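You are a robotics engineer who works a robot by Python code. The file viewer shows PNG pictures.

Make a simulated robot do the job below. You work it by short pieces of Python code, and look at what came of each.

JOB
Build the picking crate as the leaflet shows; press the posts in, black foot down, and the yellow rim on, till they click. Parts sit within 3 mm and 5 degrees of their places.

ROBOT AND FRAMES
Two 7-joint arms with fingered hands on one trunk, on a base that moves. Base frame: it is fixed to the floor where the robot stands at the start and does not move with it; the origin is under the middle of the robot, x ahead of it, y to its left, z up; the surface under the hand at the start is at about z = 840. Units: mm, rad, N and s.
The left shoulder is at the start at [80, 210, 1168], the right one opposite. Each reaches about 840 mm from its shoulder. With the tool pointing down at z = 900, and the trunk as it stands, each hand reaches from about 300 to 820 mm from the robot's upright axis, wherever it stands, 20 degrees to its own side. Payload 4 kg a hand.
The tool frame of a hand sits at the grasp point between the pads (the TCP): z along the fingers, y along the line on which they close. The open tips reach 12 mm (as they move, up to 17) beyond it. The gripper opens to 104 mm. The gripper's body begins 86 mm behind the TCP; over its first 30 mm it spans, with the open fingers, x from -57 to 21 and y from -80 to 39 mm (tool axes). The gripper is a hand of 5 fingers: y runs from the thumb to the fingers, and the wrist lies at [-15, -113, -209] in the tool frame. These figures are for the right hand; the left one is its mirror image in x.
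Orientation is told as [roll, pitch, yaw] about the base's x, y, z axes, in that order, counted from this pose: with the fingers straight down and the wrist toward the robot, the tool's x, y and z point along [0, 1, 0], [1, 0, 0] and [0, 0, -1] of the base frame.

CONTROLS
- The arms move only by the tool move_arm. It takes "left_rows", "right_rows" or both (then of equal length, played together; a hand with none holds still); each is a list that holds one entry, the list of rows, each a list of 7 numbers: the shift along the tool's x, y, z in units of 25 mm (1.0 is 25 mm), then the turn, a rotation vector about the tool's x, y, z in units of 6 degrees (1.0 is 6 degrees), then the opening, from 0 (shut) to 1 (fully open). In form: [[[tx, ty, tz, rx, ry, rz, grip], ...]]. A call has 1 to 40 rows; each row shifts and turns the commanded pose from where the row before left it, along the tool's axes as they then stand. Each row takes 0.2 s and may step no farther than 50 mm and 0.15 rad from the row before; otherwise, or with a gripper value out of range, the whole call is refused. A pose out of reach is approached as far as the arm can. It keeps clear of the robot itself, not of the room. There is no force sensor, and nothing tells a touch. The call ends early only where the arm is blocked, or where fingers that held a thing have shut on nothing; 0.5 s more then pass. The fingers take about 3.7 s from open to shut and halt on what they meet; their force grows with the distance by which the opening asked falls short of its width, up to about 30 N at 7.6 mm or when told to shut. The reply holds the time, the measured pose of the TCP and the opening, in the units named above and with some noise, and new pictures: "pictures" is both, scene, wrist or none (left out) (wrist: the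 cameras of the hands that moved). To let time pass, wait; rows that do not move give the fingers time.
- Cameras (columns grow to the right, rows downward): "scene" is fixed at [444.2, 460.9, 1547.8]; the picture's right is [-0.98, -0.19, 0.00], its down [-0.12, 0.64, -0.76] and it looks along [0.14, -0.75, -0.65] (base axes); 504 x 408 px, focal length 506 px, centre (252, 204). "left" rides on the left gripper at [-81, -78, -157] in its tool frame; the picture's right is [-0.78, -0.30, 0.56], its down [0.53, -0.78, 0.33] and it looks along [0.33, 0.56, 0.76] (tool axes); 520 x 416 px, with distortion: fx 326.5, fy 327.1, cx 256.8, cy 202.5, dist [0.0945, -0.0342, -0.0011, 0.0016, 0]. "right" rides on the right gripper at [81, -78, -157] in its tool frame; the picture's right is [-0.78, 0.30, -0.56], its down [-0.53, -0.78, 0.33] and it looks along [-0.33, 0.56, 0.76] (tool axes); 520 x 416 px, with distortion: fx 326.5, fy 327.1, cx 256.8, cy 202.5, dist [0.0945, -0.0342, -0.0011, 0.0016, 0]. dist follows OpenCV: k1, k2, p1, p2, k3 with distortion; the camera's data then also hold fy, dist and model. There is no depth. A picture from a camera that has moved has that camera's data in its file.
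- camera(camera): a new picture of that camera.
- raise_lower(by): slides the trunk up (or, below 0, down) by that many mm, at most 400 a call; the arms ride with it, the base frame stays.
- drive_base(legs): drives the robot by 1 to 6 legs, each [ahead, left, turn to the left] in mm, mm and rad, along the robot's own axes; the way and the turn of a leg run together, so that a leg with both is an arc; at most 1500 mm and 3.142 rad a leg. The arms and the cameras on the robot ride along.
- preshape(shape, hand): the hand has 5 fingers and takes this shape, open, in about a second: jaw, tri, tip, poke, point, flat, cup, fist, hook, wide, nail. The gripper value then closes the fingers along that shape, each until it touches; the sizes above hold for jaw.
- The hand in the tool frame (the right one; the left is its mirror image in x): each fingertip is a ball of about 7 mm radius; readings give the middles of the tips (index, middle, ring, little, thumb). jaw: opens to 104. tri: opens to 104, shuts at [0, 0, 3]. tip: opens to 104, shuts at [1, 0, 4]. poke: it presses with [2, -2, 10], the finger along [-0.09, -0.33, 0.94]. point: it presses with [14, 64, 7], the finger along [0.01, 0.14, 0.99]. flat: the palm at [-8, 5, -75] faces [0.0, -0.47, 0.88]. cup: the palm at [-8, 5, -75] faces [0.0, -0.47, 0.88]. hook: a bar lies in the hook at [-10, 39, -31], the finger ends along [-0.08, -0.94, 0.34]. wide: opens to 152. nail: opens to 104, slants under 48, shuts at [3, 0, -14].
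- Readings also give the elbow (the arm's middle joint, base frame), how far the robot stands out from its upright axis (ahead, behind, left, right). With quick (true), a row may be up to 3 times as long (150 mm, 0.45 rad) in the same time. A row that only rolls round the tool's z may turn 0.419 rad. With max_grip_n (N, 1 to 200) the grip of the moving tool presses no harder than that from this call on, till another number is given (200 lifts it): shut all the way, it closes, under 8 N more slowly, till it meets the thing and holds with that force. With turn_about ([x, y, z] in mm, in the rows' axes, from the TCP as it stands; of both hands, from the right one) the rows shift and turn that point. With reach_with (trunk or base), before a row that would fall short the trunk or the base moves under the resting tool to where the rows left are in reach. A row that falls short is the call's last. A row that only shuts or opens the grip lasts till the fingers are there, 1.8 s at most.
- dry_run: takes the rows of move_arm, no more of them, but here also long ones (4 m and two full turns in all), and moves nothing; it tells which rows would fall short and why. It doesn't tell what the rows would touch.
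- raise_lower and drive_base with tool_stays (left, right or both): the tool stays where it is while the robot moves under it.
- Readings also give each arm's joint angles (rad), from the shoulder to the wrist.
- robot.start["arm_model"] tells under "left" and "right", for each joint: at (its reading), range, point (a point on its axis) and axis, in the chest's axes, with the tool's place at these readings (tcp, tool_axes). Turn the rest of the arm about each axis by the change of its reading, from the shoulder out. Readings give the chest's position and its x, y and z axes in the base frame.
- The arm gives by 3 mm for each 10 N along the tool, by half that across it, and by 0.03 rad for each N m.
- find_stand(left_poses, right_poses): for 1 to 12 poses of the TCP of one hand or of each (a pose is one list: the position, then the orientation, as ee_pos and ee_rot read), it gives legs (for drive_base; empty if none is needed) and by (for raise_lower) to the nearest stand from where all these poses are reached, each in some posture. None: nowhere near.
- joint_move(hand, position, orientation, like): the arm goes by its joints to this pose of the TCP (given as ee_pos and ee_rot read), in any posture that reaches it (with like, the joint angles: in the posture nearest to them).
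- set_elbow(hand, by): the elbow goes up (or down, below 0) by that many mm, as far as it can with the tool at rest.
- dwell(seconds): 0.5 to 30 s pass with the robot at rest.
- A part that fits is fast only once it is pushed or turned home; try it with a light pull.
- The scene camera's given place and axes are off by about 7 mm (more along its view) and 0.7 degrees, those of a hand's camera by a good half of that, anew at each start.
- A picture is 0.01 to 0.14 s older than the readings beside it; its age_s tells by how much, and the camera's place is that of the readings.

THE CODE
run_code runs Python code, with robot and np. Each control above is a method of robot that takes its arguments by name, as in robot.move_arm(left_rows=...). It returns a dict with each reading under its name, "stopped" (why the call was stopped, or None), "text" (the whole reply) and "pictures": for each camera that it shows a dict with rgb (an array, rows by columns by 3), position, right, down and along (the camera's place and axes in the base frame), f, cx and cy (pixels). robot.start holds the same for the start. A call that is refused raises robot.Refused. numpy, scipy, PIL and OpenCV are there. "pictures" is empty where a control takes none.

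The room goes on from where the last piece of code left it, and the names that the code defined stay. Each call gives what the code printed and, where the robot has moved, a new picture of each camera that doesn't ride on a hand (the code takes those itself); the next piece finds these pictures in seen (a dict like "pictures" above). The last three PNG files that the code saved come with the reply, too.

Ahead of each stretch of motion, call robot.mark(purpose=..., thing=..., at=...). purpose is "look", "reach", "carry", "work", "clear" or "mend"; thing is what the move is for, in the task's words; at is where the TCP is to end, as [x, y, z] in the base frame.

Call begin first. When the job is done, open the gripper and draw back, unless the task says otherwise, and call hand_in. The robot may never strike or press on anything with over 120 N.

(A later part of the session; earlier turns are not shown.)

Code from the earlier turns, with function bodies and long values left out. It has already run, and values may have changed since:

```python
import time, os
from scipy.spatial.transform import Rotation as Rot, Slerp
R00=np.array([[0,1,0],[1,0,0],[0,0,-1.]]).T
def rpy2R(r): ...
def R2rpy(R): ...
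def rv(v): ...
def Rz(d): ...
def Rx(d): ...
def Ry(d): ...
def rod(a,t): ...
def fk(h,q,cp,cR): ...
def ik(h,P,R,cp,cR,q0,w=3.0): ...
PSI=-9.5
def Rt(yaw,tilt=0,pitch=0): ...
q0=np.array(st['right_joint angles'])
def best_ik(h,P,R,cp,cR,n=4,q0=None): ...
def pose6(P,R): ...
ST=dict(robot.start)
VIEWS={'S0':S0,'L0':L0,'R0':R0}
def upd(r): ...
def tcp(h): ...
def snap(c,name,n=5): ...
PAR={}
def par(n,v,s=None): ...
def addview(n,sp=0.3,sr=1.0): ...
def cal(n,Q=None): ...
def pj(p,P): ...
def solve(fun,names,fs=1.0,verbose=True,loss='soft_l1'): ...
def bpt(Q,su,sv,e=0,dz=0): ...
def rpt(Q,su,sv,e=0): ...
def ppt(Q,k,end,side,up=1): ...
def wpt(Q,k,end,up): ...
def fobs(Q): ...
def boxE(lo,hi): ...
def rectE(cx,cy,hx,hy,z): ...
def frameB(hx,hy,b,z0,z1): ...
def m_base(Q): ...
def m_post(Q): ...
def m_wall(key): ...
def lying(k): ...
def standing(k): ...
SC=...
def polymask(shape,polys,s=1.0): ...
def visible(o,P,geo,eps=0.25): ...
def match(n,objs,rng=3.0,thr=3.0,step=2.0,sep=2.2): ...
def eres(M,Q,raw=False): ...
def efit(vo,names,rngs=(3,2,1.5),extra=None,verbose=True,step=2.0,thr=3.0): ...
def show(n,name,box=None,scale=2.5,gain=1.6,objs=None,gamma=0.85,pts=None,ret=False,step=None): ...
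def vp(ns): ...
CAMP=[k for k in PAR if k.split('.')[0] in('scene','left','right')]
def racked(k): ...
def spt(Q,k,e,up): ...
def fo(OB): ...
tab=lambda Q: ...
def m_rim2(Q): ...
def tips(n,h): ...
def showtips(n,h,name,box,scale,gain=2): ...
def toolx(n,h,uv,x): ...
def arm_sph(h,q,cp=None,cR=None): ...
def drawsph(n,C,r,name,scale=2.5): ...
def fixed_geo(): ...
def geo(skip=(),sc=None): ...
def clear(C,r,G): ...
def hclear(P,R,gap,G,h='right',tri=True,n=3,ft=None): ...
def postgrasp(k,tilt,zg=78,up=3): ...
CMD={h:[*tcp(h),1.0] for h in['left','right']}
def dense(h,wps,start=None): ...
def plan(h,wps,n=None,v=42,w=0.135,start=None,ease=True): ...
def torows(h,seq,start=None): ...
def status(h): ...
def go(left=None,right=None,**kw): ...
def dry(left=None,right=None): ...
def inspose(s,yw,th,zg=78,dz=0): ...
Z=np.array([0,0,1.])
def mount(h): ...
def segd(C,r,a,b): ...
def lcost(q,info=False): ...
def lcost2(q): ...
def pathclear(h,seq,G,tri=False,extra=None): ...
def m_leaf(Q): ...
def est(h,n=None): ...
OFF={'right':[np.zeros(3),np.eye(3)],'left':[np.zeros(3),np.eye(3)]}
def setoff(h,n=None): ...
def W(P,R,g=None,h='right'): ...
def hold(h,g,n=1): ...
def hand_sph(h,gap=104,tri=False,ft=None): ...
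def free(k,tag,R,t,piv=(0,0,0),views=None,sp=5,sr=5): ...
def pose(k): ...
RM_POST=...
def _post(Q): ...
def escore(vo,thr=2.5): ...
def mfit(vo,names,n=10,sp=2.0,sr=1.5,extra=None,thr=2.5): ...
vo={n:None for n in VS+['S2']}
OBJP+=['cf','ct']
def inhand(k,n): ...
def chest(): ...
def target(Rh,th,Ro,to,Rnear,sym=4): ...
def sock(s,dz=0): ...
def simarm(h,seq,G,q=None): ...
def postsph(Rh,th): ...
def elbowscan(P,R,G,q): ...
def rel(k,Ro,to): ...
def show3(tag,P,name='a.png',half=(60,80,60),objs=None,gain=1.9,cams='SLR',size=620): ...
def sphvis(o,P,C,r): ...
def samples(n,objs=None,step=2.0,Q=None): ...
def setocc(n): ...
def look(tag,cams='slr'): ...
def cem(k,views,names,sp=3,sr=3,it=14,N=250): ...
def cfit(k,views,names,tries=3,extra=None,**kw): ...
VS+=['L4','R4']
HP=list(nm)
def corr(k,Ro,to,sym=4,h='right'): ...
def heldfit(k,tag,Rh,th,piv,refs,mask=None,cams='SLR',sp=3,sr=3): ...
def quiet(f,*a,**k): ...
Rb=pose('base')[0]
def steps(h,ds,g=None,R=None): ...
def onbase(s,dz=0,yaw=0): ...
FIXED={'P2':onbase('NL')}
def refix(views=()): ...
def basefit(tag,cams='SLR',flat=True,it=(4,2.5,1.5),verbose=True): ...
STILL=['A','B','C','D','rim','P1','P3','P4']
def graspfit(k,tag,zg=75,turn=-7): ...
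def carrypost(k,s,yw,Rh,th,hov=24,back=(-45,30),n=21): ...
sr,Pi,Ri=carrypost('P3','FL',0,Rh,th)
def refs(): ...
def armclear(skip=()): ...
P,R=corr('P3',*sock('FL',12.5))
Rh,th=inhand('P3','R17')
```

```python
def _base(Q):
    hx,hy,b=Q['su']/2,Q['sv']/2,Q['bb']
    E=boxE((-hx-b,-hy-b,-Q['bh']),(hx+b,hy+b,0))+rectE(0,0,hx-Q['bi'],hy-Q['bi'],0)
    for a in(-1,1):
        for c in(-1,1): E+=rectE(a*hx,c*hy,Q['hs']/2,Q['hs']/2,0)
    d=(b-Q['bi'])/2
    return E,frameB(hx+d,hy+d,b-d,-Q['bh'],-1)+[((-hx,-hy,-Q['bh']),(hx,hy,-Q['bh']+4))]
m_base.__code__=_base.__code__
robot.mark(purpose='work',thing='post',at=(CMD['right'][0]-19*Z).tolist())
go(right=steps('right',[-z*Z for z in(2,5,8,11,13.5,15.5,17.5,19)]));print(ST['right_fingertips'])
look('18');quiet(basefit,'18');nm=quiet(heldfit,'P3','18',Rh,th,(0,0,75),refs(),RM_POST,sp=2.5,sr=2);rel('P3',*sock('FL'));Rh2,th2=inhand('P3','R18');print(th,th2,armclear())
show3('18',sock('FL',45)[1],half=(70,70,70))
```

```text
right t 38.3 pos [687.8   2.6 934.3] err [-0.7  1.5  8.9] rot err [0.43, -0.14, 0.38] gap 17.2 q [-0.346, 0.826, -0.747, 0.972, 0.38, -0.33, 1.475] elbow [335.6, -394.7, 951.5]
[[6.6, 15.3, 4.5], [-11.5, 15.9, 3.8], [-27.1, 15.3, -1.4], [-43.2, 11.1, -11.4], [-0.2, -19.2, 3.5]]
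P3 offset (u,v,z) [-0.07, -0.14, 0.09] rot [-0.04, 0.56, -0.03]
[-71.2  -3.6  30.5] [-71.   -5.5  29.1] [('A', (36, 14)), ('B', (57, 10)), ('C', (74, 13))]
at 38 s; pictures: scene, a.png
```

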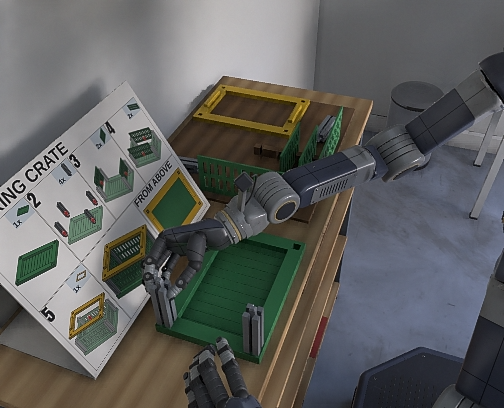

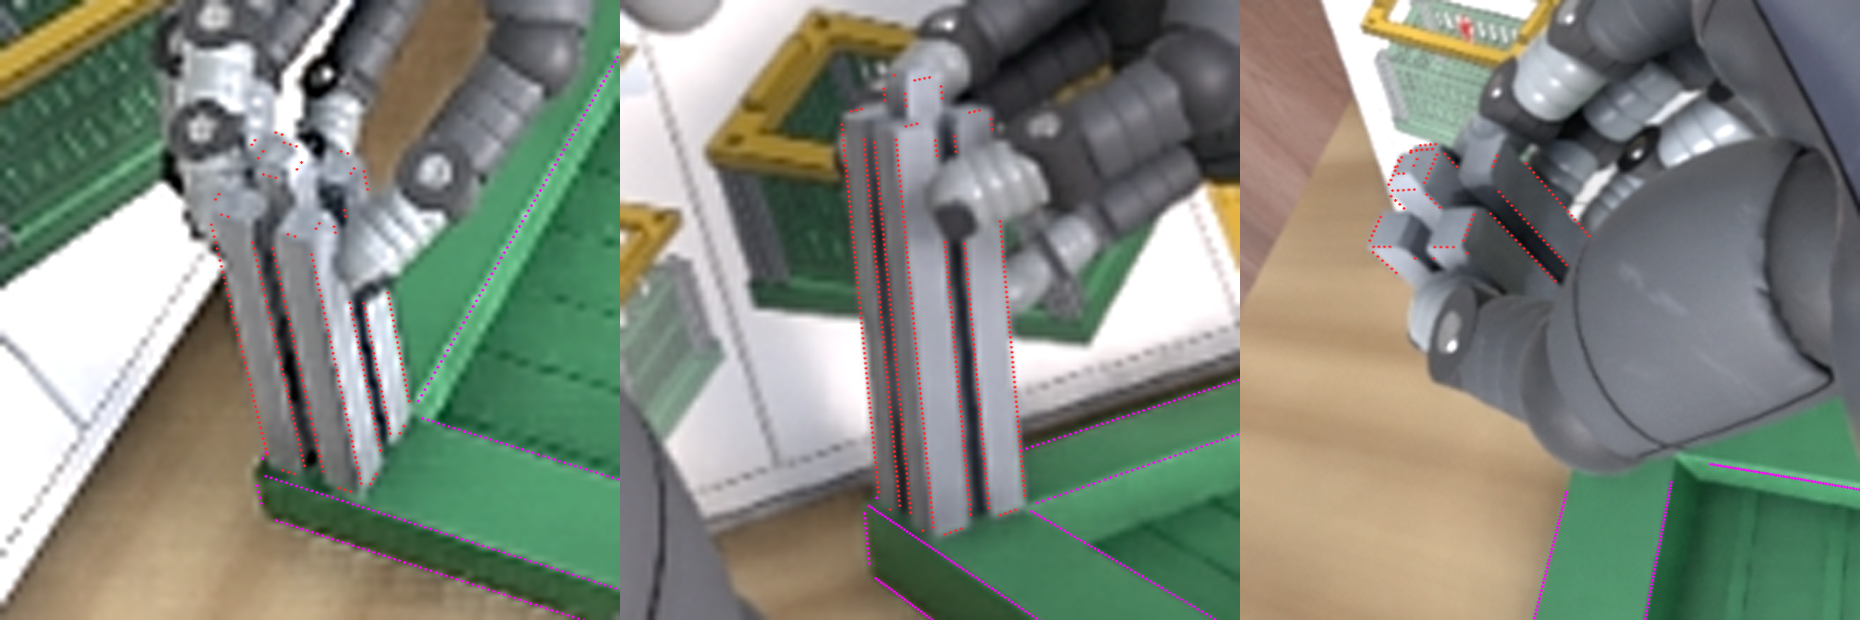

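```python
def pulltest(k,s,tag,prev,Rh,th,up=(4,7,9.5)):
    robot.mark(purpose='work',thing='post',at=(CMD['right'][0]+up[-1]*Z).tolist())
    go(right=steps('right',[z*Z for z in up]));B=SC['base'];z0=pose(k)[1][2]
    look(tag)
    for a,b in zip(vp(['L'+tag]),vp(['L'+prev])): PAR[a]=PAR[b]
    quiet(basefit,tag,flat=False);print('corner lift',round(sock(s)[1][2]-PAR['bz'],2))
    quiet(heldfit,k,tag,Rh,th,(0,0,75),refs(),RM_POST,sp=2,sr=2);rel(k,*sock(s));print('post lift',round(pose(k)[1][2]-z0,2))
    show3(tag,sock(s,20)[1],half=(55,55,55));show3(prev,sock(s,20)[1],'b.png',half=(55,55,55),objs=[]);SC['base']=B;refix()
pulltest('P3','FL','19','18',Rh2,th2)
```

```text
right t 39.4 pos [687.1   2.8 936.8] err [-1.4  1.7  1.9] rot err [-0.1, 0.17, 0.2] gap 16.9 q [-0.344, 0.829, -0.742, 0.99, 0.377, -0.358, 1.475] elbow [335.7, -394.9, 955.3]
corner lift 2.68
P3 offset (u,v,z) [0.14, -0.06, -0.01] rot [0.06, 0.24, -0.14]
post lift 2.59
at 39 s; pictures: scene, a.png, b.png
```

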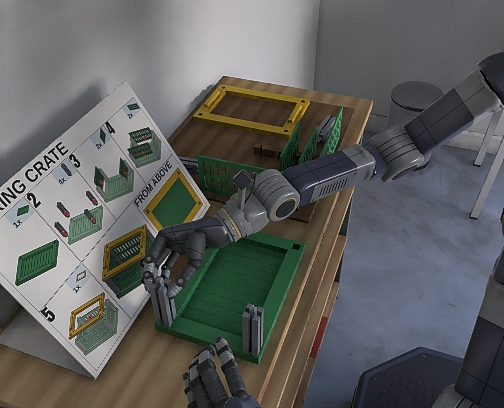

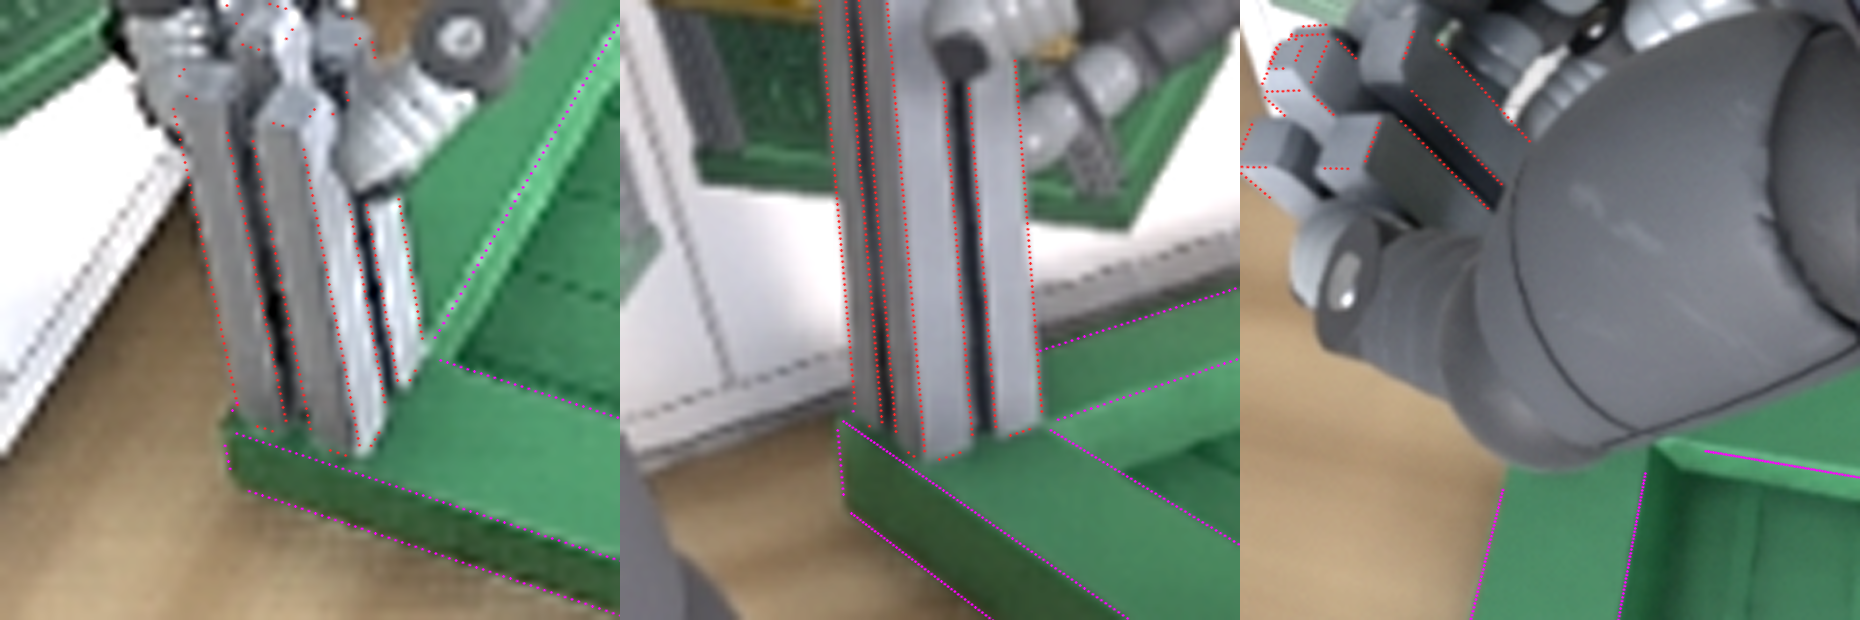

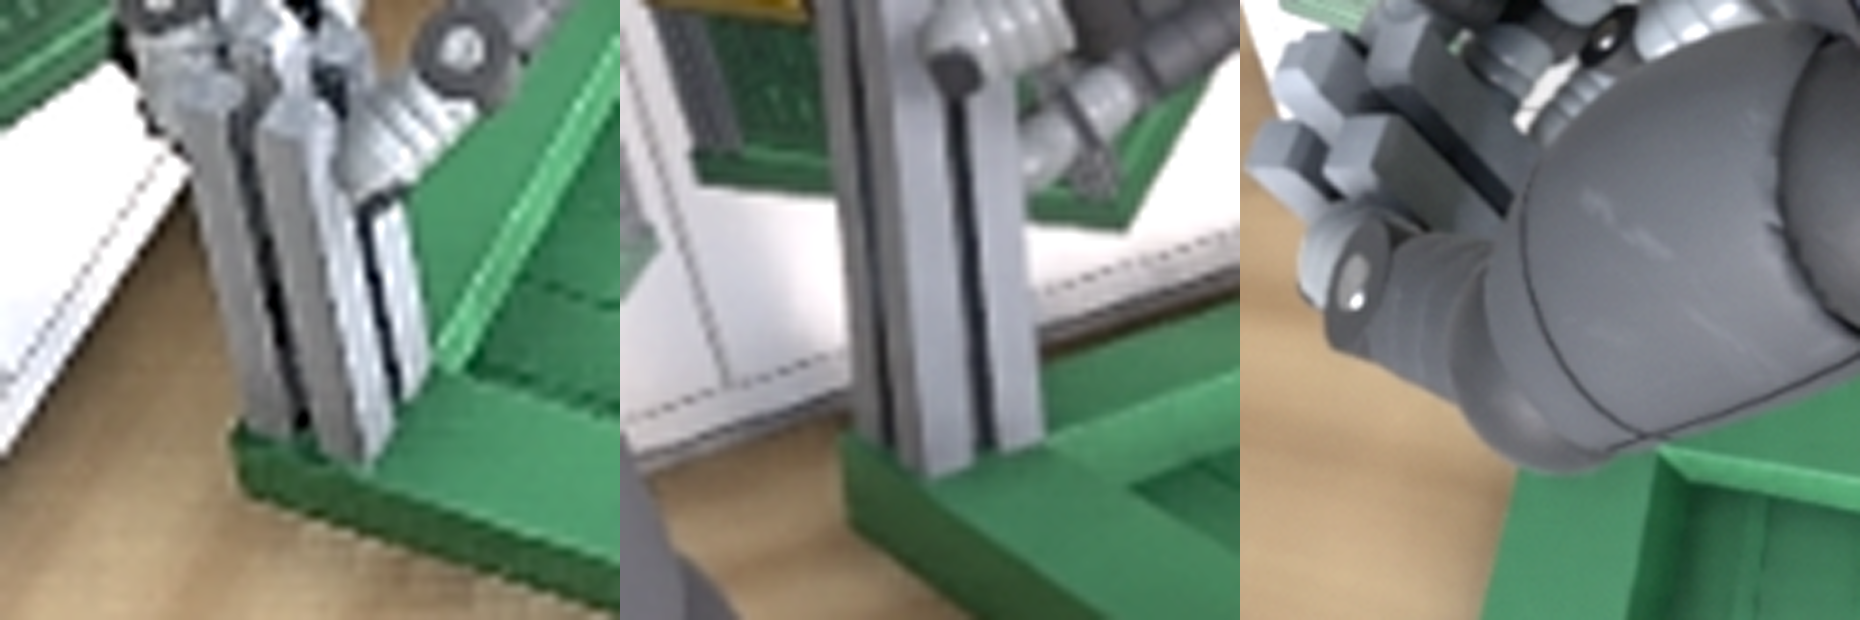

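```python
FIXED['P3']=onbase('FL');refix()
def postgrasp(k,tilt,zg=75,pitch=0,dyaw=0):
    R,t=SC[k][1](PAR);Rg=Rz(PAR[k+'a']-90+dyaw)@Ry(pitch)@Rx(-tilt)@R00;return t+R@[0,0,zg]-Rg@[0,0,3.5],Rg
for tl,pt,zg in[(15,0,75),(18,0,75),(20,0,75),(20,-4,75),(20,-4,72)]:
    P,R=postgrasp('P1',tl,zg,pt);q,e,mg=ik('right',P,R,*chest(),q0);print(tl,pt,zg,hclear(P,R,38,geo(('P1','table')),tri=False,n=4),np.round(q,2),round(e))
P,R=postgrasp('P1',19,74,-3)
Pa,Ra=CMD['right'][0]-3*Z+OFF['right'][0],CMD['right'][1];st_=[CMD['right'][0]-3*Z,CMD['right'][1],46/104]
wr=[W(Pa+[-3,-28,55],Ra),W((660,-150,1075),Rt(10,35)),W((700,-370,1050),Rt(72,-14),42),W(P+95*Z,R,38),W(P+40*Z,R,38)]
sr=plan('right',wr,21,start=st_);print(len(sr),pathclear('right',sr,geo()),simarm('right',sr,geo()))
Pi,Ri=inspose('FR',-90,70,75)
rest=[W(P,R,0),W(P+100*Z,R,0),W((690,-380,1060),Rt(55,0),0),W((660,-310,1085),Rt(-10,40),0),W((650,-250,1075),Rt(-65,62),0),W(Pi+95*Z,Ri,0),W(Pi-6*Z,Ri,0)]
print(dry(right=sr+rest))
```

```text
15 0 75 [('board', (3, 25)), ('A', (22, 17)), ('leaflet', (55, 17)), ('D', (86, 4))] [ 0.   1.4 -0.4  0.   1.1 -1.3 -1.9] 3
18 0 75 [('board', (3, 25)), ('A', (21, 17)), ('leaflet', (55, 17)), ('D', (76, 4))] [ 0.1  1.3 -0.6  0.2  1.3 -1.3 -1.9] 0
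20 0 75 [('board', (3, 25)), ('A', (20, 17)), ('leaflet', (55, 17)), ('D', (69, 4))] [ 0.1  1.3 -0.7  0.3  1.4 -1.2 -1.8] 0
20 -4 75 [('board', (3, 69)), ('A', (22, 18)), ('leaflet', (57, 18)), ('D', (66, 4))] [ 0.1  1.3 -0.6  0.3  1.4 -1.3 -1.9] 0
20 -4 72 [('board', (3, 69)), ('A', (24, 18)), ('leaflet', (58, 18)), ('D', (69, 4))] [ 0.1  1.3 -0.6  0.2  1.3 -1.3 -1.9] 0
23 [('P3', (6, 0, 69)), ('P1', (21, 22, 69)), ('A', (24, 22, 18)), ('leaflet', (39, 0, 51)), ('board', (41, 22, 69))] ((36, 'A', 0, 14), array([ 0.1,  1.4, -0.8,  0.3,  1.5, -1.3, -1.8]), array([ 397.9, -510.8, 1090.5]))
every row is in reach
at 39 s; pictures: scene
```

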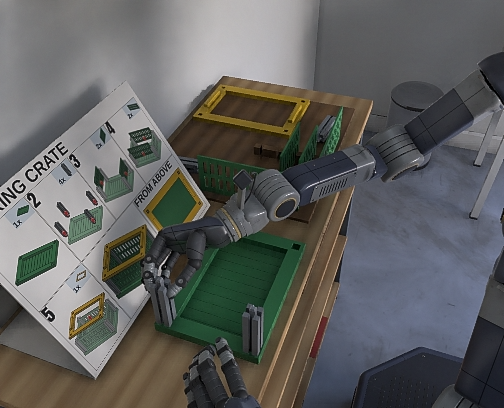

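```python
P,R=postgrasp('P1',20,75,0)
robot.mark(purpose='clear',thing='post',at=(CMD['right'][0]-3*Z).tolist())
go(right=steps('right',[-3*Z])+steps('right',[-3*Z],46))
wr=[W(Pa+[-3,-28,55],Ra),W((660,-150,1075),Rt(10,35)),W((705,-375,1050),Rt(72,-14),42),W(P+95*Z+[0,-4,0],R,38),W(P+40*Z,R,38)]
sr=plan('right',wr,21);txt=dry(right=sr);print(txt,pathclear('right',sr,geo()));assert txt.strip()=='every row is in reach'
robot.mark(purpose='reach',thing='post',at=(P+40*Z).tolist())
go(right=sr);look('20');basefit('20');print(pose('base')[1]);setoff('right','R20')
show('R20','a.png',scale=2);show('L20','b.png',scale=2)
```

```text
right t 41.0 pos [687.    2.3 934.6] err [-1.5  1.2  2.7] rot err [-0.1, 0.17, 0.2] gap 44.4 q [-0.347, 0.826, -0.74, 0.983, 0.375, -0.351, 1.475] elbow [334.5, -392.7, 952.5]
every row is in reach [('P3', (6, 0, 69)), ('P1', (20, 22, 25)), ('A', (21, 22, 17)), ('leaflet', (39, 0, 51)), ('board', (40, 22, 25))]
right t 46.1 pos [ 759.5 -399.8  901.8] err [-0.8  2.3  0.4] rot err [-0.11, -0.04, 0.03] gap 38.3 q [0.155, 1.319, -0.853, 0.431, 1.473, -1.279, -1.71] elbow [392.5, -524.3, 1080.5]
base_20t0=0.3±0.1 base_20t1=0.6±0.1 base_20r2=0.1±0.0
S20:base n=349 0.16 | S20:rim n=177 0.17 | S20:P1 n=12 0.28 | S20:P2 n=66 0.13 | S20:P3 n=90 0.12 | S20:P4 n=12 0.22 | S20:A n=52 0.21 | S20:B n=34 0.12 | S20:C n=29 0.18 | S20:D n=21 0.21 | L20:base n=566 0.15 | L20:P2 n=359 0.09 | L20:P3 n=171 0.15 | L20:A n=70 0.11 | L20:D n=4 0.08 | R20:P1 n=209 0.13 | R20:A n=251 0.18
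[592.8 -95.5 857.3]
off [-1.5  2.4  0.8] [-0.09, -0.02, 0.04]
at 46 s; pictures: scene, a.png, b.png
```

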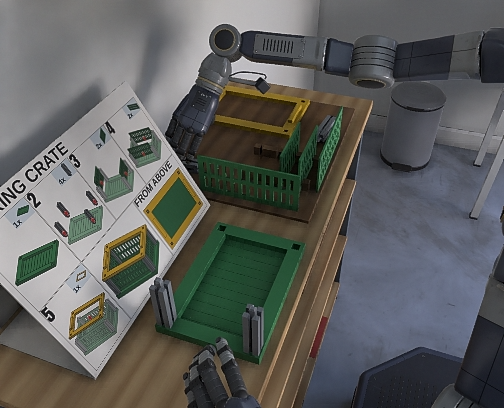

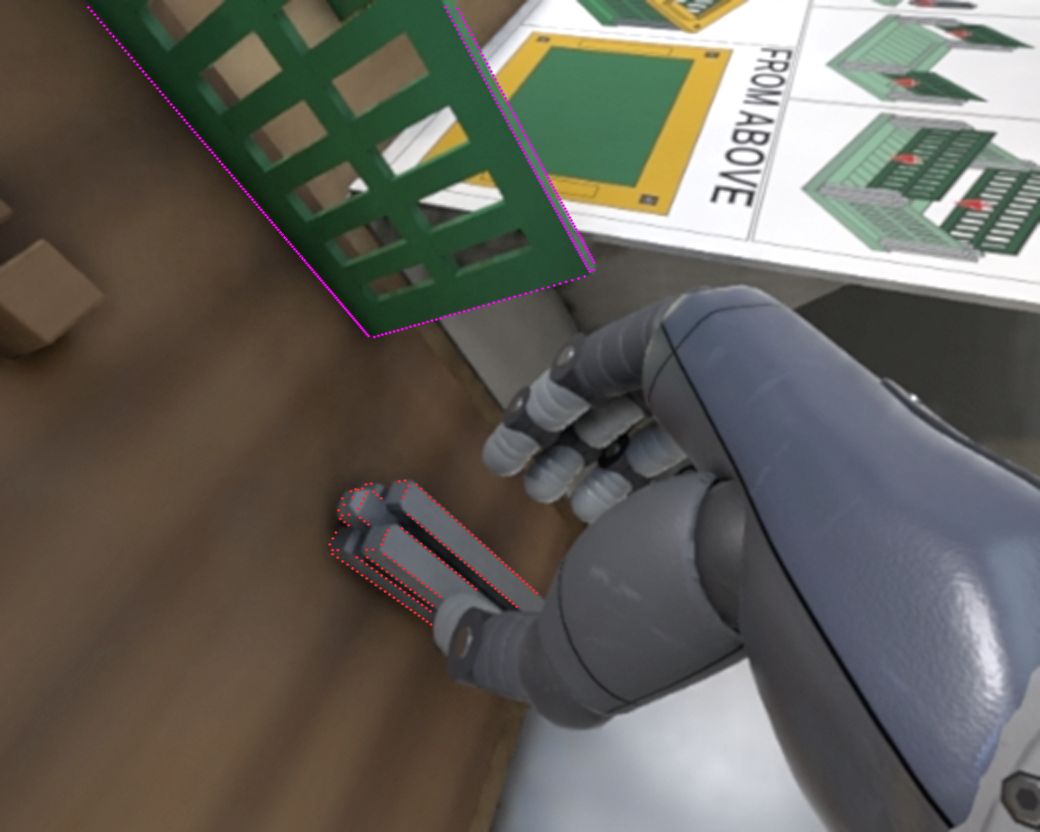

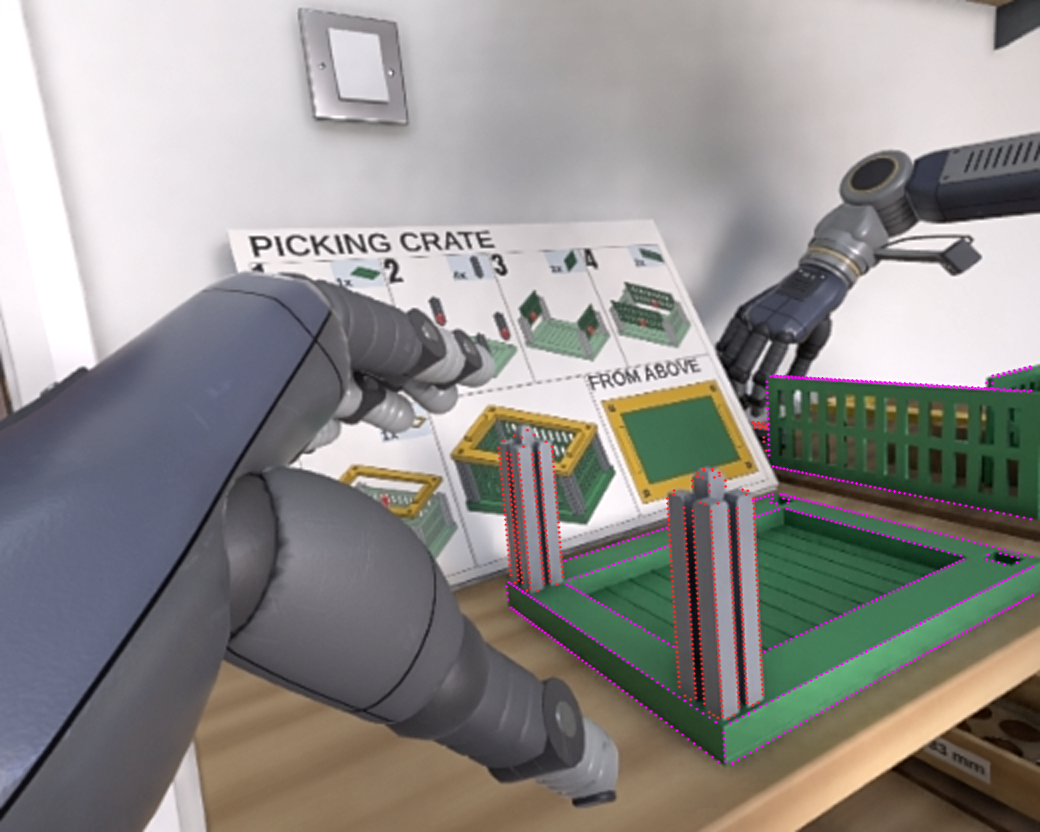

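```python
P,R=postgrasp('P1',20,75);P=P-0.5*Z
sr=plan('right',[W(P,R,37)],v=20);sr+=[(sr[-1][0],sr[-1][1],0.0)]
robot.mark(purpose='reach',thing='post',at=P.tolist())
r=go(right=sr,max_grip_n=12);print(ST['right_fingertips'])
look('21');STILL.remove('P1')
Rh,th=graspfit('P1','21',turn=-2);show('R21','a.png',(200,220,370,390),5,2.5);setoff('right','R21')
P0_,R0_=est('right','R21');Pi,Ri=target(Rh,th,*sock('FR'),Rt(PSI-90,70));print(np.degrees(R2rpy(Ri)))
wr=[W(P0_+[0,-5,85],R0_),W((715,-390,1040),Rt(62,-5)),W((670,-320,1085),Rt(-5,38)),W((652,-255,1075),Rt(-65,62)),W(Pi+90*Z,Ri),W(Pi+24*Z,Ri)]
sr=plan('right',wr,w=0.145);G=geo(('P1',));print(len(sr),dry(right=sr+[W(Pi-6*Z,Ri,0)]))
print(pathclear('right',sr[2:-2],G,extra=postsph(Rh,th)));print(simarm('right',sr+[W(Pi-6*Z,Ri,0)],G),hclear(Pi,Ri,48,G,tri=False))
```

```text
right t 48.6 pos [ 760.3 -402.6  864.5] err [0.1 1.5 2. ] rot err [-0.1, -0.25, 0.15] gap 18.2 q [0.129, 1.278, -0.834, 0.356, 1.47, -1.232, -1.796] elbow [392.7, -514.7, 1069.1]
[[4.7, 16.1, 3.5], [-11.1, 14.6, 3.2], [-28.4, 13.7, 0.4], [-43.1, 11.3, -11.6], [1.3, -19.1, 2.9]]

R21:A n=221 0.28
cem [22, 22, 22]
P1_21t0=-0.1±0.6 P1_21t1=-2.6±0.4 P1_21t2=-0.6±0.6 P1_21r0=-0.2±0.5 P1_21r1=1.1±1.2 P1_21r2=-1.2±0.9
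R21:P1 n=80 0.14 | S21:P1 n=1 0.30
[[0.36, 0.05, 0.93], [-0.0, -1.0, 0.06], [0.93, -0.03, -0.36]] [ 1.  -2.3  3.9]
off [-0.6  2.1  1.3] [-0.13, -0.21, 0.16]
[ 68.7  -3.4 -99.4]
30 every row is in reach
[('room', (43, 0, 70)), ('base', (48, 25, 70)), ('A', (52, 0, 23)), ('leaflet', (55, 0, 51)), ('table', (64, 25, 70))]
((56, 'B', 22, 6), array([-0.8,  0.8, -0.4,  0.9, -1.1, -1.8,  2.8]), array([ 288.8, -314.1,  938.1])) [('base', (42, 58)), ('A', (52, 51)), ('table', (53, 58))]
at 49 s; pictures: scene, a.png
```

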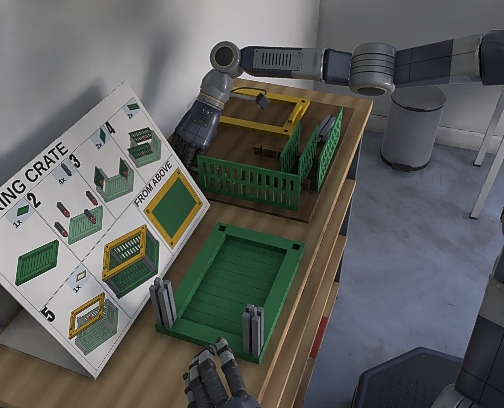

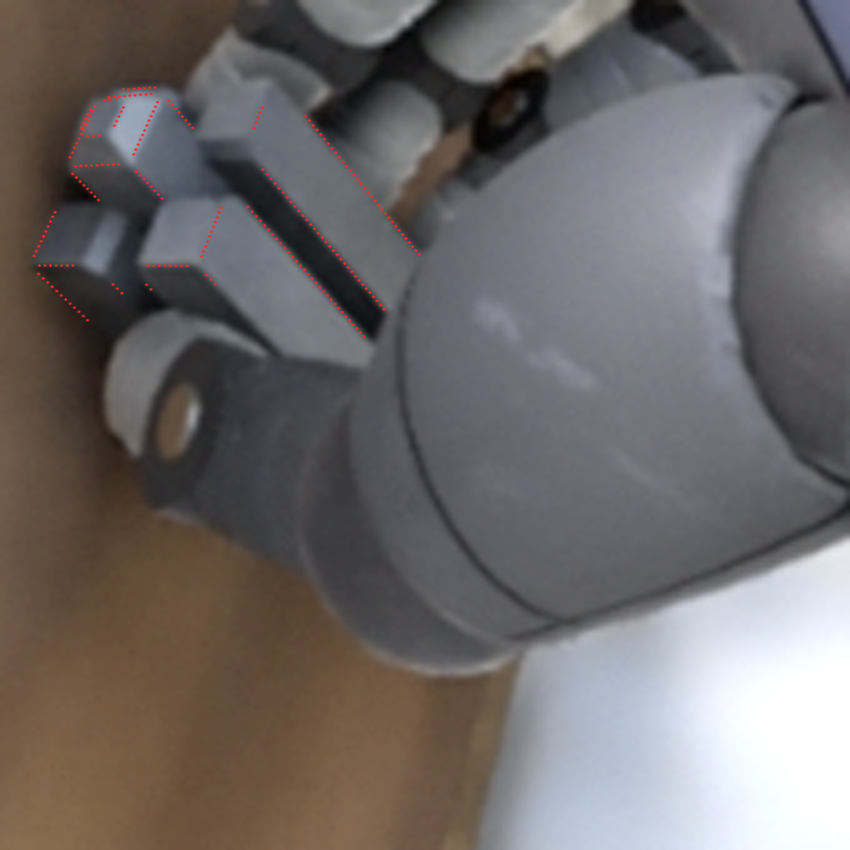

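```python
robot.mark(purpose='carry',thing='post',at=(Pi+24*Z).tolist())
go(right=sr);print(ST['right_fingertips'])
look('22');nm=heldfit('P1','22',Rh,th,(0,0,75),refs(),RM_POST,sp=2,sr=4);rel('P1',*sock('FR'));Rh,th=inhand('P1','R22');setoff('right','R22');print(armclear())
show3('22',sock('FR',55)[1],half=(75,85,80))
```

```text
right t 55.1 pos [ 642.7 -223.7  958.8] err [-2.2  0.9  3.2] rot err [0.31, 0.07, -0.06] gap 16.1 q [-0.691, 0.813, -0.545, 1.016, -0.951, -1.878, 2.773] elbow [306.4, -321.4, 946.3]
[[4.9, 13.7, 4.8], [-11.3, 15.0, 3.9], [-27.0, 14.8, 0.0], [-43.1, 11.3, -11.6], [0.1, -18.3, 2.4]]

L22:base n=561 0.15 | L22:P2 n=358 0.11 | L22:P3 n=173 0.14 | L22:A n=44 0.07

R22:base n=128 0.45 | R22:rim n=472 0.20 | R22:P4 n=74 0.16 | R22:A n=200 0.11 | R22:B n=87 0.16 | R22:C n=146 0.18 | R22:D n=125 0.21
cem [78, 78, 78]
P1_22t0=-0.2±0.2 P1_22t1=0.5±0.2 P1_22t2=-2.1±0.2 P1_22r0=-0.6±0.3 P1_22r1=3.1±0.2 P1_22r2=2.2±0.4
S22:P1 n=60 0.16 | L22:P1 n=115 0.17 | R22:P1 n=86 0.14
P1 offset (u,v,z) [-6.58, -1.9, 24.15] rot [-0.7, 3.41, 1.96]
off [-2.6  1.1  3.4] [0.31, 0.13, -0.05]
[('P2', (80, 17)), ('table', (108, 6)), ('base', (115, 16))]
at 55 s; pictures: scene, a.png
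```

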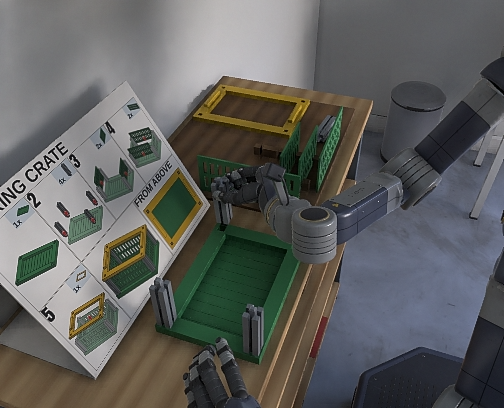

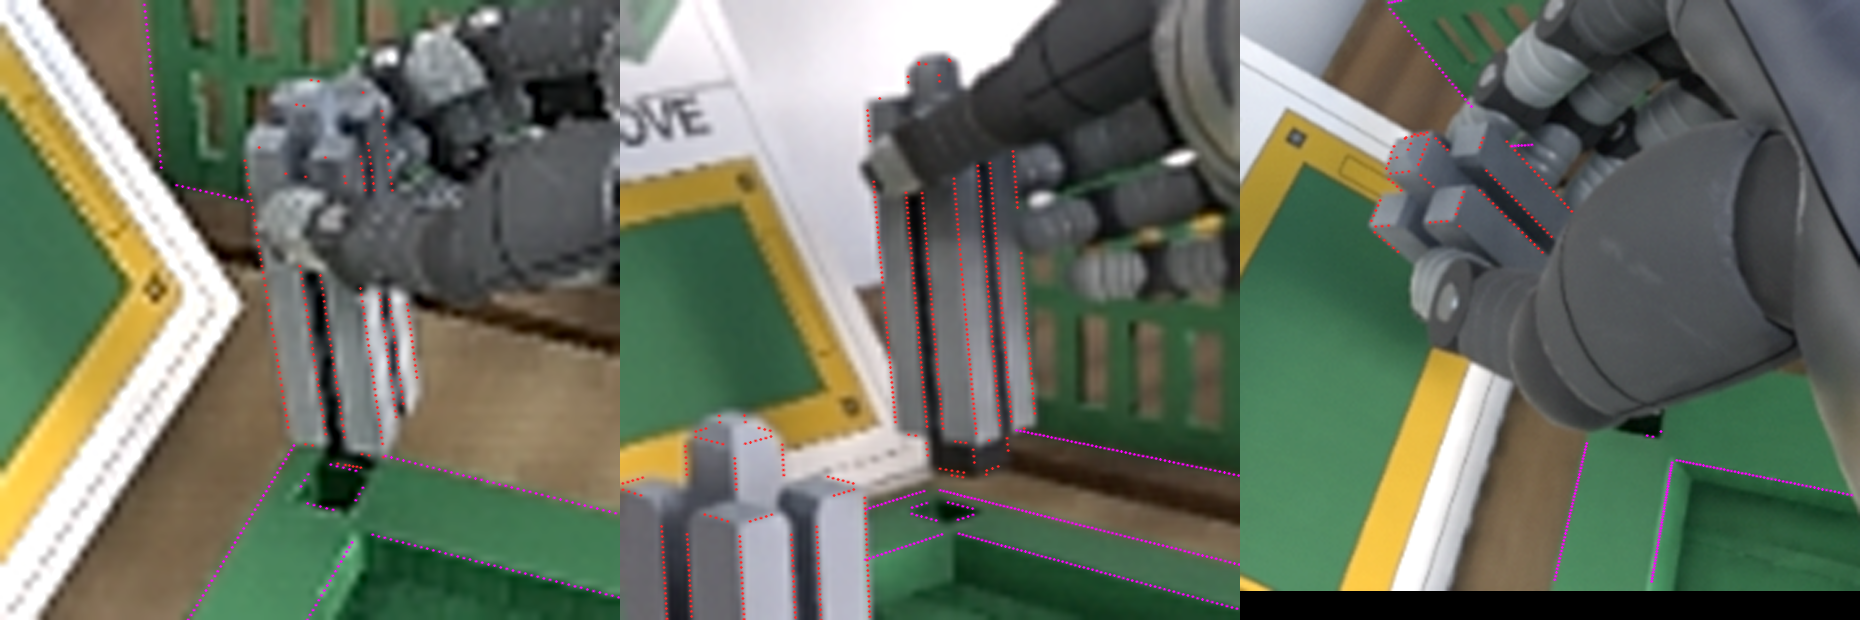

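```python
VS+=['R14','R20','L20','R22','L22'];vo.update({'R14':['rim','P1','P3','A'],'R20':['P1','A'],'L20':['base','P2','P3','A'],'S20':['base','P2','P3','A','B','C','D'],'R22':['base','P1',*STILL],'L22':['base','P1','P2','P3','A'],'S22':['P1']})
HP+=['base_20t0','base_20t1','base_20r2']+nm
t=time.time();M=efit(vo,[k for k in OBJP if k!='bz']+CAMP+vp(VS)+HP,(1.5,),extra=tab);print(time.time()-t)
rel('P1',*sock('FR'));Rh,th=inhand('P1','R22');setoff('right','R22')
```

```text
bx=592.8±0.5 by=-97.3±0.4 byaw=-9.3±0.1 su=150.1±0.1 sv=230.2±0.1 bb=14.6±0.1 rx=676.9±0.5 ry=-672.4±0.5 ryaw=80.4±0.1 rb=15.0±0.1 zb=848.4±0.2 W=24.2±0.0 L=91.4±0.1 P1x=836.0±0.5 P1y=-407.0±0.4 P1a=176.0±0.1 P2x=769.5±0.5 P2y=-549.7±0.4 P2a=77.9±0.1 P3x=684.2±0.5 P3y=-529.1±0.4 P3a=64.1±0.1 P4x=468.6±0.6 P4y=-647.0±0.5 P4a=73.6±0.1 Ax=617.8±0.5 Ay=-322.8±0.4 Aa=-8.7±0.1 Bx=463.2±0.5 By=-479.5±0.6 Ba=81.6±0.1 LL=217.0±0.3 LH=90.3±0.2 bh=17.5±0.1 bi=12.0±0.1 hs=14.5±0.1 rh=11.6±0.1 rs=9.9±0.2 g=4.8±0.0 fs=14.0±0.1 fl=12.0±0.3 ts=9.3±0.0 tl=9.9±0.1 wt=4.1±0.1 SL=137.1±0.3 Cx=506.8±0.5 Cy=-425.8±0.5 Ca=80.7±0.1 Dx=546.6±0.5 Dy=-432.6±0.4 Da=80.8±0.1 rackz=0.1±0.2 Cl=0.1±0.1 Dl=-0.1±0.2 ri=12.1±0.1 cf=1.9±0.3 ct=2.4±0.1 scene.t0=-2.9±1.0 scene.r0=-15.1±0.6 scene.t1=5.2±0.6 scene.r1=-11.1±0.9 scene.t2=1.7±1.4 scene.r2=6.1±0.9 scene.f=0.6±1.5 left.t0=3.5±0.7 left.r0=-7.1±0.7 left.t1=-1.0±0.5 left.r1=0.1±1.0 left.t2=5.7±0.7 left.r2=-0.8±0.6 left.f=-0.1±1.2 right.t0=1.7±0.4 right.r0=3.9±0.7 right.t1=-1.2±0.4 right.r1=4.3±0.7 right.t2=-0.9±0.5 right.r2=-2.7±0.8 right.f=1.0±1.1 P2_4t0=3.2±0.5 P2_4t1=0.5±0.5 P2_4t2=-2.4±0.1 P2_4r0=0.8±0.1 P2_4r1=-5.1±0.1 P2_4r2=2.3±0.3 base_20t0=1.2±0.5 base_20t1=0.7±0.4 base_20r2=0.2±0.1 P1_22t0=0.7±0.5 P1_22t1=0.6±0.5 P1_22t2=-2.1±0.3 P1_22r0=-0.8±0.3 P1_22r1=3.1±0.2 P1_22r2=2.1±0.4
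L0:base n=445 0.15 | L1:base n=176 0.18 | L1:rim n=150 0.14 | L1:P1 n=88 0.13 | L1:P2 n=182 0.09 | L1:P3 n=233 0.09 | L1:A n=265 0.11 | L1:C n=11 0.05 | L1:D n=30 0.06 | R0:base n=273 0.23 | R0:rim n=26 0.05 | R0:P1 n=56 0.17 | R0:P2 n=96 0.13 | R0:P3 n=80 0.11 | R0:A n=238 0.15 | R0:B n=170 0.13 | R0:C n=137 0.12 | R0:D n=56 0.15 | R1:rim n=533 0.17 | R1:P2 n=50 0.09 | R1:P3 n=181 0.13 | R1:P4 n=219 0.12 | R1:B n=181 0.10 | R1:D n=79 0.13 | L2:base n=667 0.14 | L2:A n=63 0.10 | L2:D n=4 0.24 | R2:rim n=136 0.11 | R2:P1 n=429 0.12 | R2:P2 n=188 0.11 | R2:P3 n=178 0.15 | R3:rim n=111 0.09 | R3:P1 n=547 0.13 | R3:P3 n=110 0.15 | S2:base n=405 0.14 | S2:rim n=251 0.15 | S2:P1 n=16 0.13 | S2:P2 n=29 0.16 | S2:P3 n=40 0.10 | S2:P4 n=12 0.24 | S2:A n=49 0.20 | S2:B n=34 0.10 | S2:C n=29 0.17 | S2:D n=21 0.22 | L4:base n=610 0.13 | L4:P2 n=328 0.11 | R4:base n=204 0.25 | R4:P2 n=104 0.23 | S4:P2 n=64 0.17 | R14:rim n=109 0.11 | R14:P1 n=450 0.11 | R14:P3 n=204 0.12 | R14:A n=63 0.09 | R20:P1 n=209 0.13 | R20:A n=251 0.13 | L20:base n=568 0.14 | L20:P2 n=359 0.09 | L20:P3 n=171 0.14 | L20:A n=70 0.08 | S20:base n=349 0.16 | S20:P2 n=66 0.13 | S20:P3 n=90 0.11 | S20:A n=52 0.21 | S20:B n=34 0.10 | S20:C n=29 0.17 | S20:D n=21 0.19 | R22:base n=127 0.43 | R22:rim n=471 0.17 | R22:P1 n=86 0.14 | R22:P4 n=75 0.16 | R22:A n=197 0.11 | R22:B n=86 0.17 | R22:C n=147 0.15 | R22:D n=124 0.23 | L22:base n=560 0.13 | L22:P1 n=115 0.14 | L22:P2 n=357 0.10 | L22:P3 n=173 0.14 | L22:A n=42 0.09 | S22:P1 n=60 0.16
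38.908772468566895
P1 offset (u,v,z) [-6.43, -2.22, 24.12] rot [-0.95, 3.29, 1.83]
off [-2.   1.7  3.3] [0.31, 0.1, -0.03]
at 55 s; pictures: none, as the robot has not moved
```

```python
P,R=corr('P1',*sock('FR',12.5))
robot.mark(purpose='carry',thing='post',at=P.tolist())
go(right=plan('right',[(P,R,None)],3));print(ST['right_fingertips'])
look('23');nm=quiet(heldfit,'P1','23',Rh,th,(0,0,75),refs(),RM_POST,sp=1.5,sr=2);rel('P1',*sock('FR'));Rh,th=inhand('P1','R23');print(armclear())
show3('23',sock('FR',25)[1],half=(50,50,50))
```

```text
right t 56.0 pos [ 645.8 -221.3  946.7] err [-1.1  2.7  2.9] rot err [-0.16, 0.04, -0.01] gap 16.1 q [-0.761, 0.799, -0.433, 0.927, -1.054, -1.833, 2.869] elbow [295.7, -311.7, 942.9]
[[5.3, 15.3, 4.9], [-11.3, 15.0, 3.9], [-27.0, 14.8, 0.0], [-43.1, 11.3, -11.6], [0.1, -18.3, 2.4]]
P1 offset (u,v,z) [-0.09, 0.39, 12.5] rot [-0.31, 0.04, -0.16]
[('P2', (63, 17)), ('base', (94, 17)), ('table', (104, 16))]
at 56 s; pictures: scene, a.png
```

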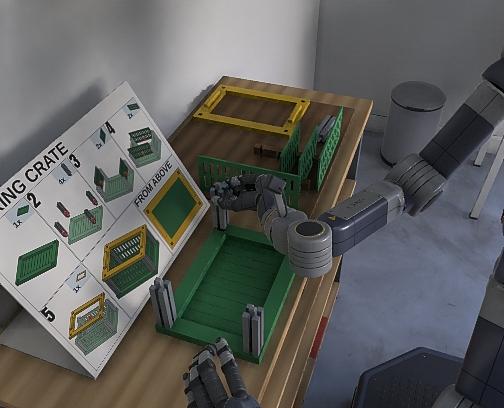

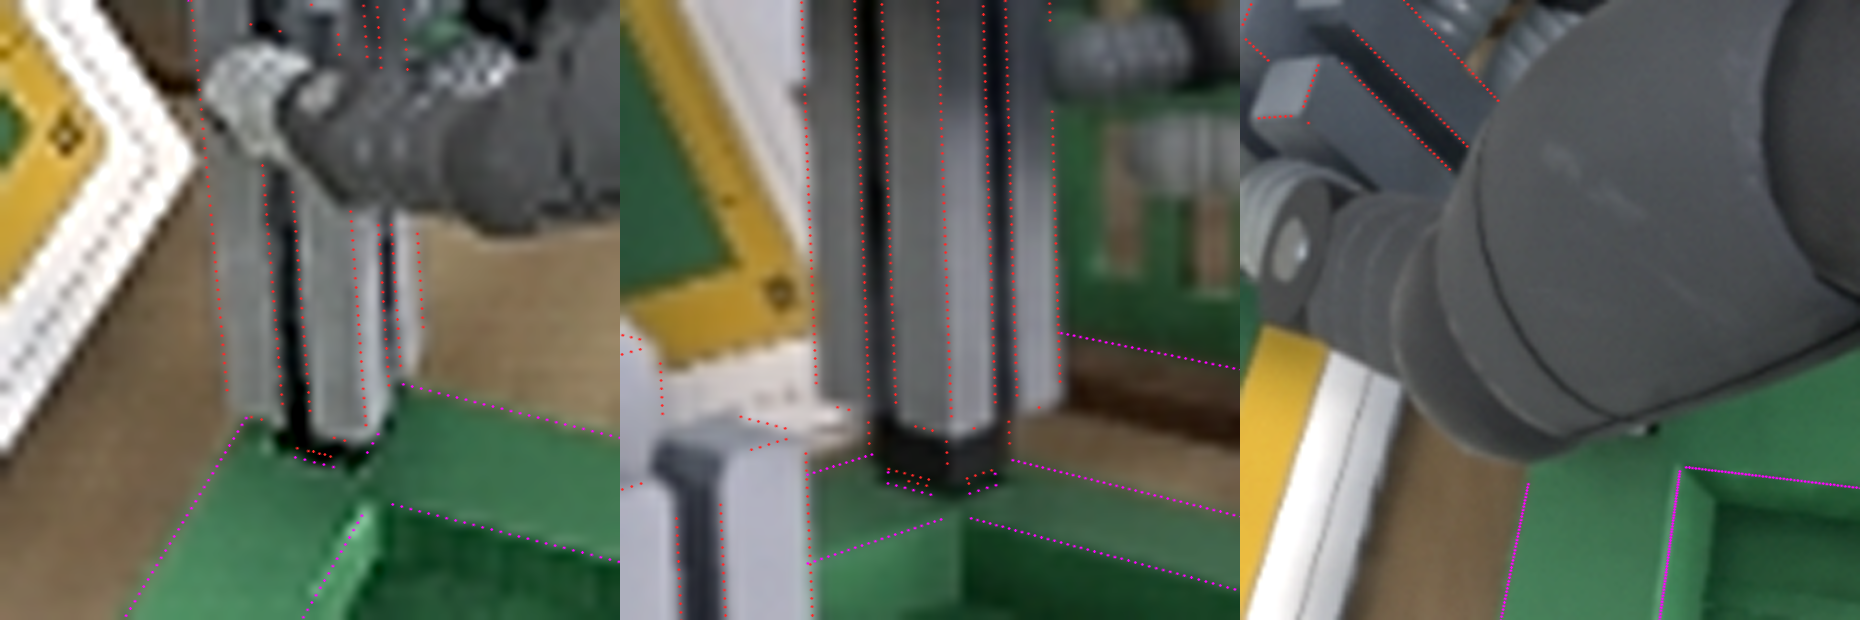

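```python
sr=steps('right',[Rb@[0,-.3,0]-z*Z for z in(2,5,8,11,13.5,15.5,17.5,19)]);txt=dry(right=sr);print(txt);assert txt.strip()=='every row is in reach'
robot.mark(purpose='work',thing='post',at=(CMD['right'][0]-19*Z).tolist())
go(right=sr);print(ST['right_fingertips'])
look('24');quiet(basefit,'24');nm=quiet(heldfit,'P1','24',Rh,th,(0,0,75),refs(),RM_POST,sp=2.5,sr=2);rel('P1',*sock('FR'));Rh2,th2=inhand('P1','R24');print(th,th2,armclear())
show3('24',sock('FR',45)[1],half=(70,70,70))
```

```text
every row is in reach
right t 57.8 pos [ 644.8 -222.7  932.5] err [-2.1  1.6  7.7] rot err [-0.2, -0.48, 0.13] gap 16.9 q [-0.796, 0.778, -0.365, 0.888, -1.105, -1.794, 2.908] elbow [288.9, -310.3, 940.6]
[[6.2, 15.2, 5.1], [-11.3, 15.0, 3.9], [-27.0, 14.8, 0.0], [-43.1, 11.3, -11.6], [0.8, -19.0, 3.0]]
P1 offset (u,v,z) [0.07, -0.06, 0.46] rot [-0.05, -0.03, -0.04]
[-71.9  -4.6  27.7] [-70.1  -5.1  27.1] [('P2', (59, 17)), ('base', (78, 17)), ('table', (88, 17))]
at 58 s; pictures: scene, a.png
```

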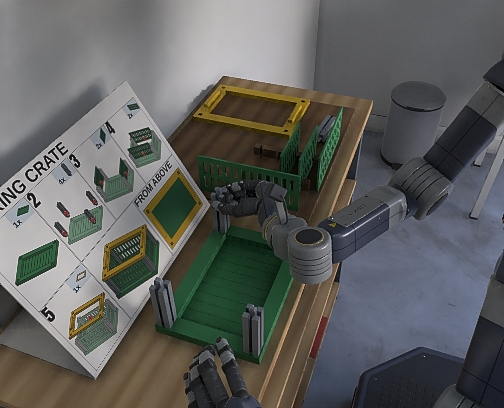

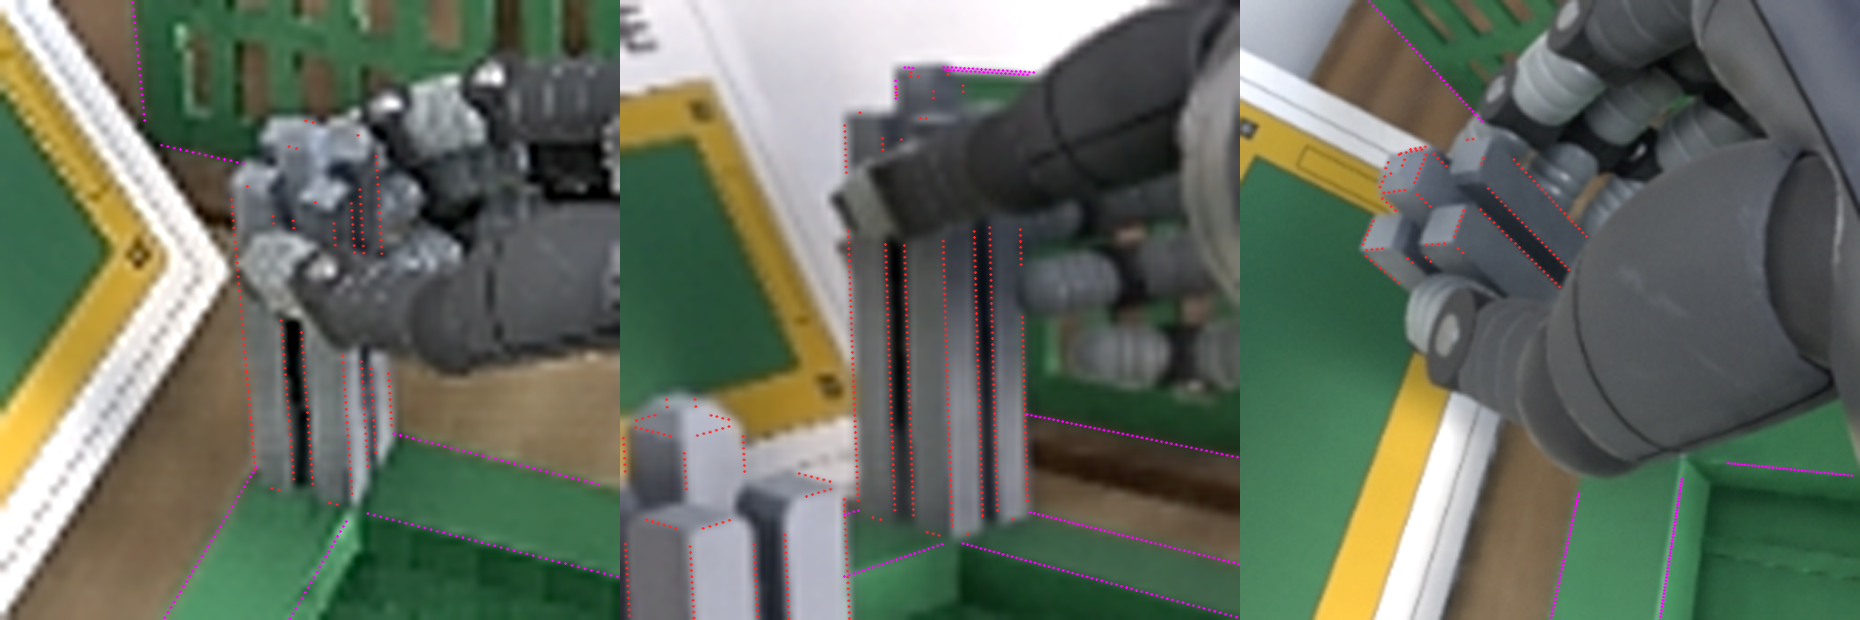

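```python
pulltest('P1','FR','25','24',Rh2,th2,up=(4,7,9))
```

```text
right t 58.7 pos [ 645.8 -223.1  936.9] err [-1.1  1.2  3.1] rot err [-0.03, 0.07, 0.05] gap 16.7 q [-0.792, 0.782, -0.363, 0.906, -1.1, -1.801, 2.885] elbow [289.4, -308.3, 941.5]
corner lift 1.08
P1 offset (u,v,z) [-0.24, 0.19, 0.73] rot [0.02, 0.05, -0.26]
post lift 1.35
at 59 s; pictures: scene, a.png, b.png
```

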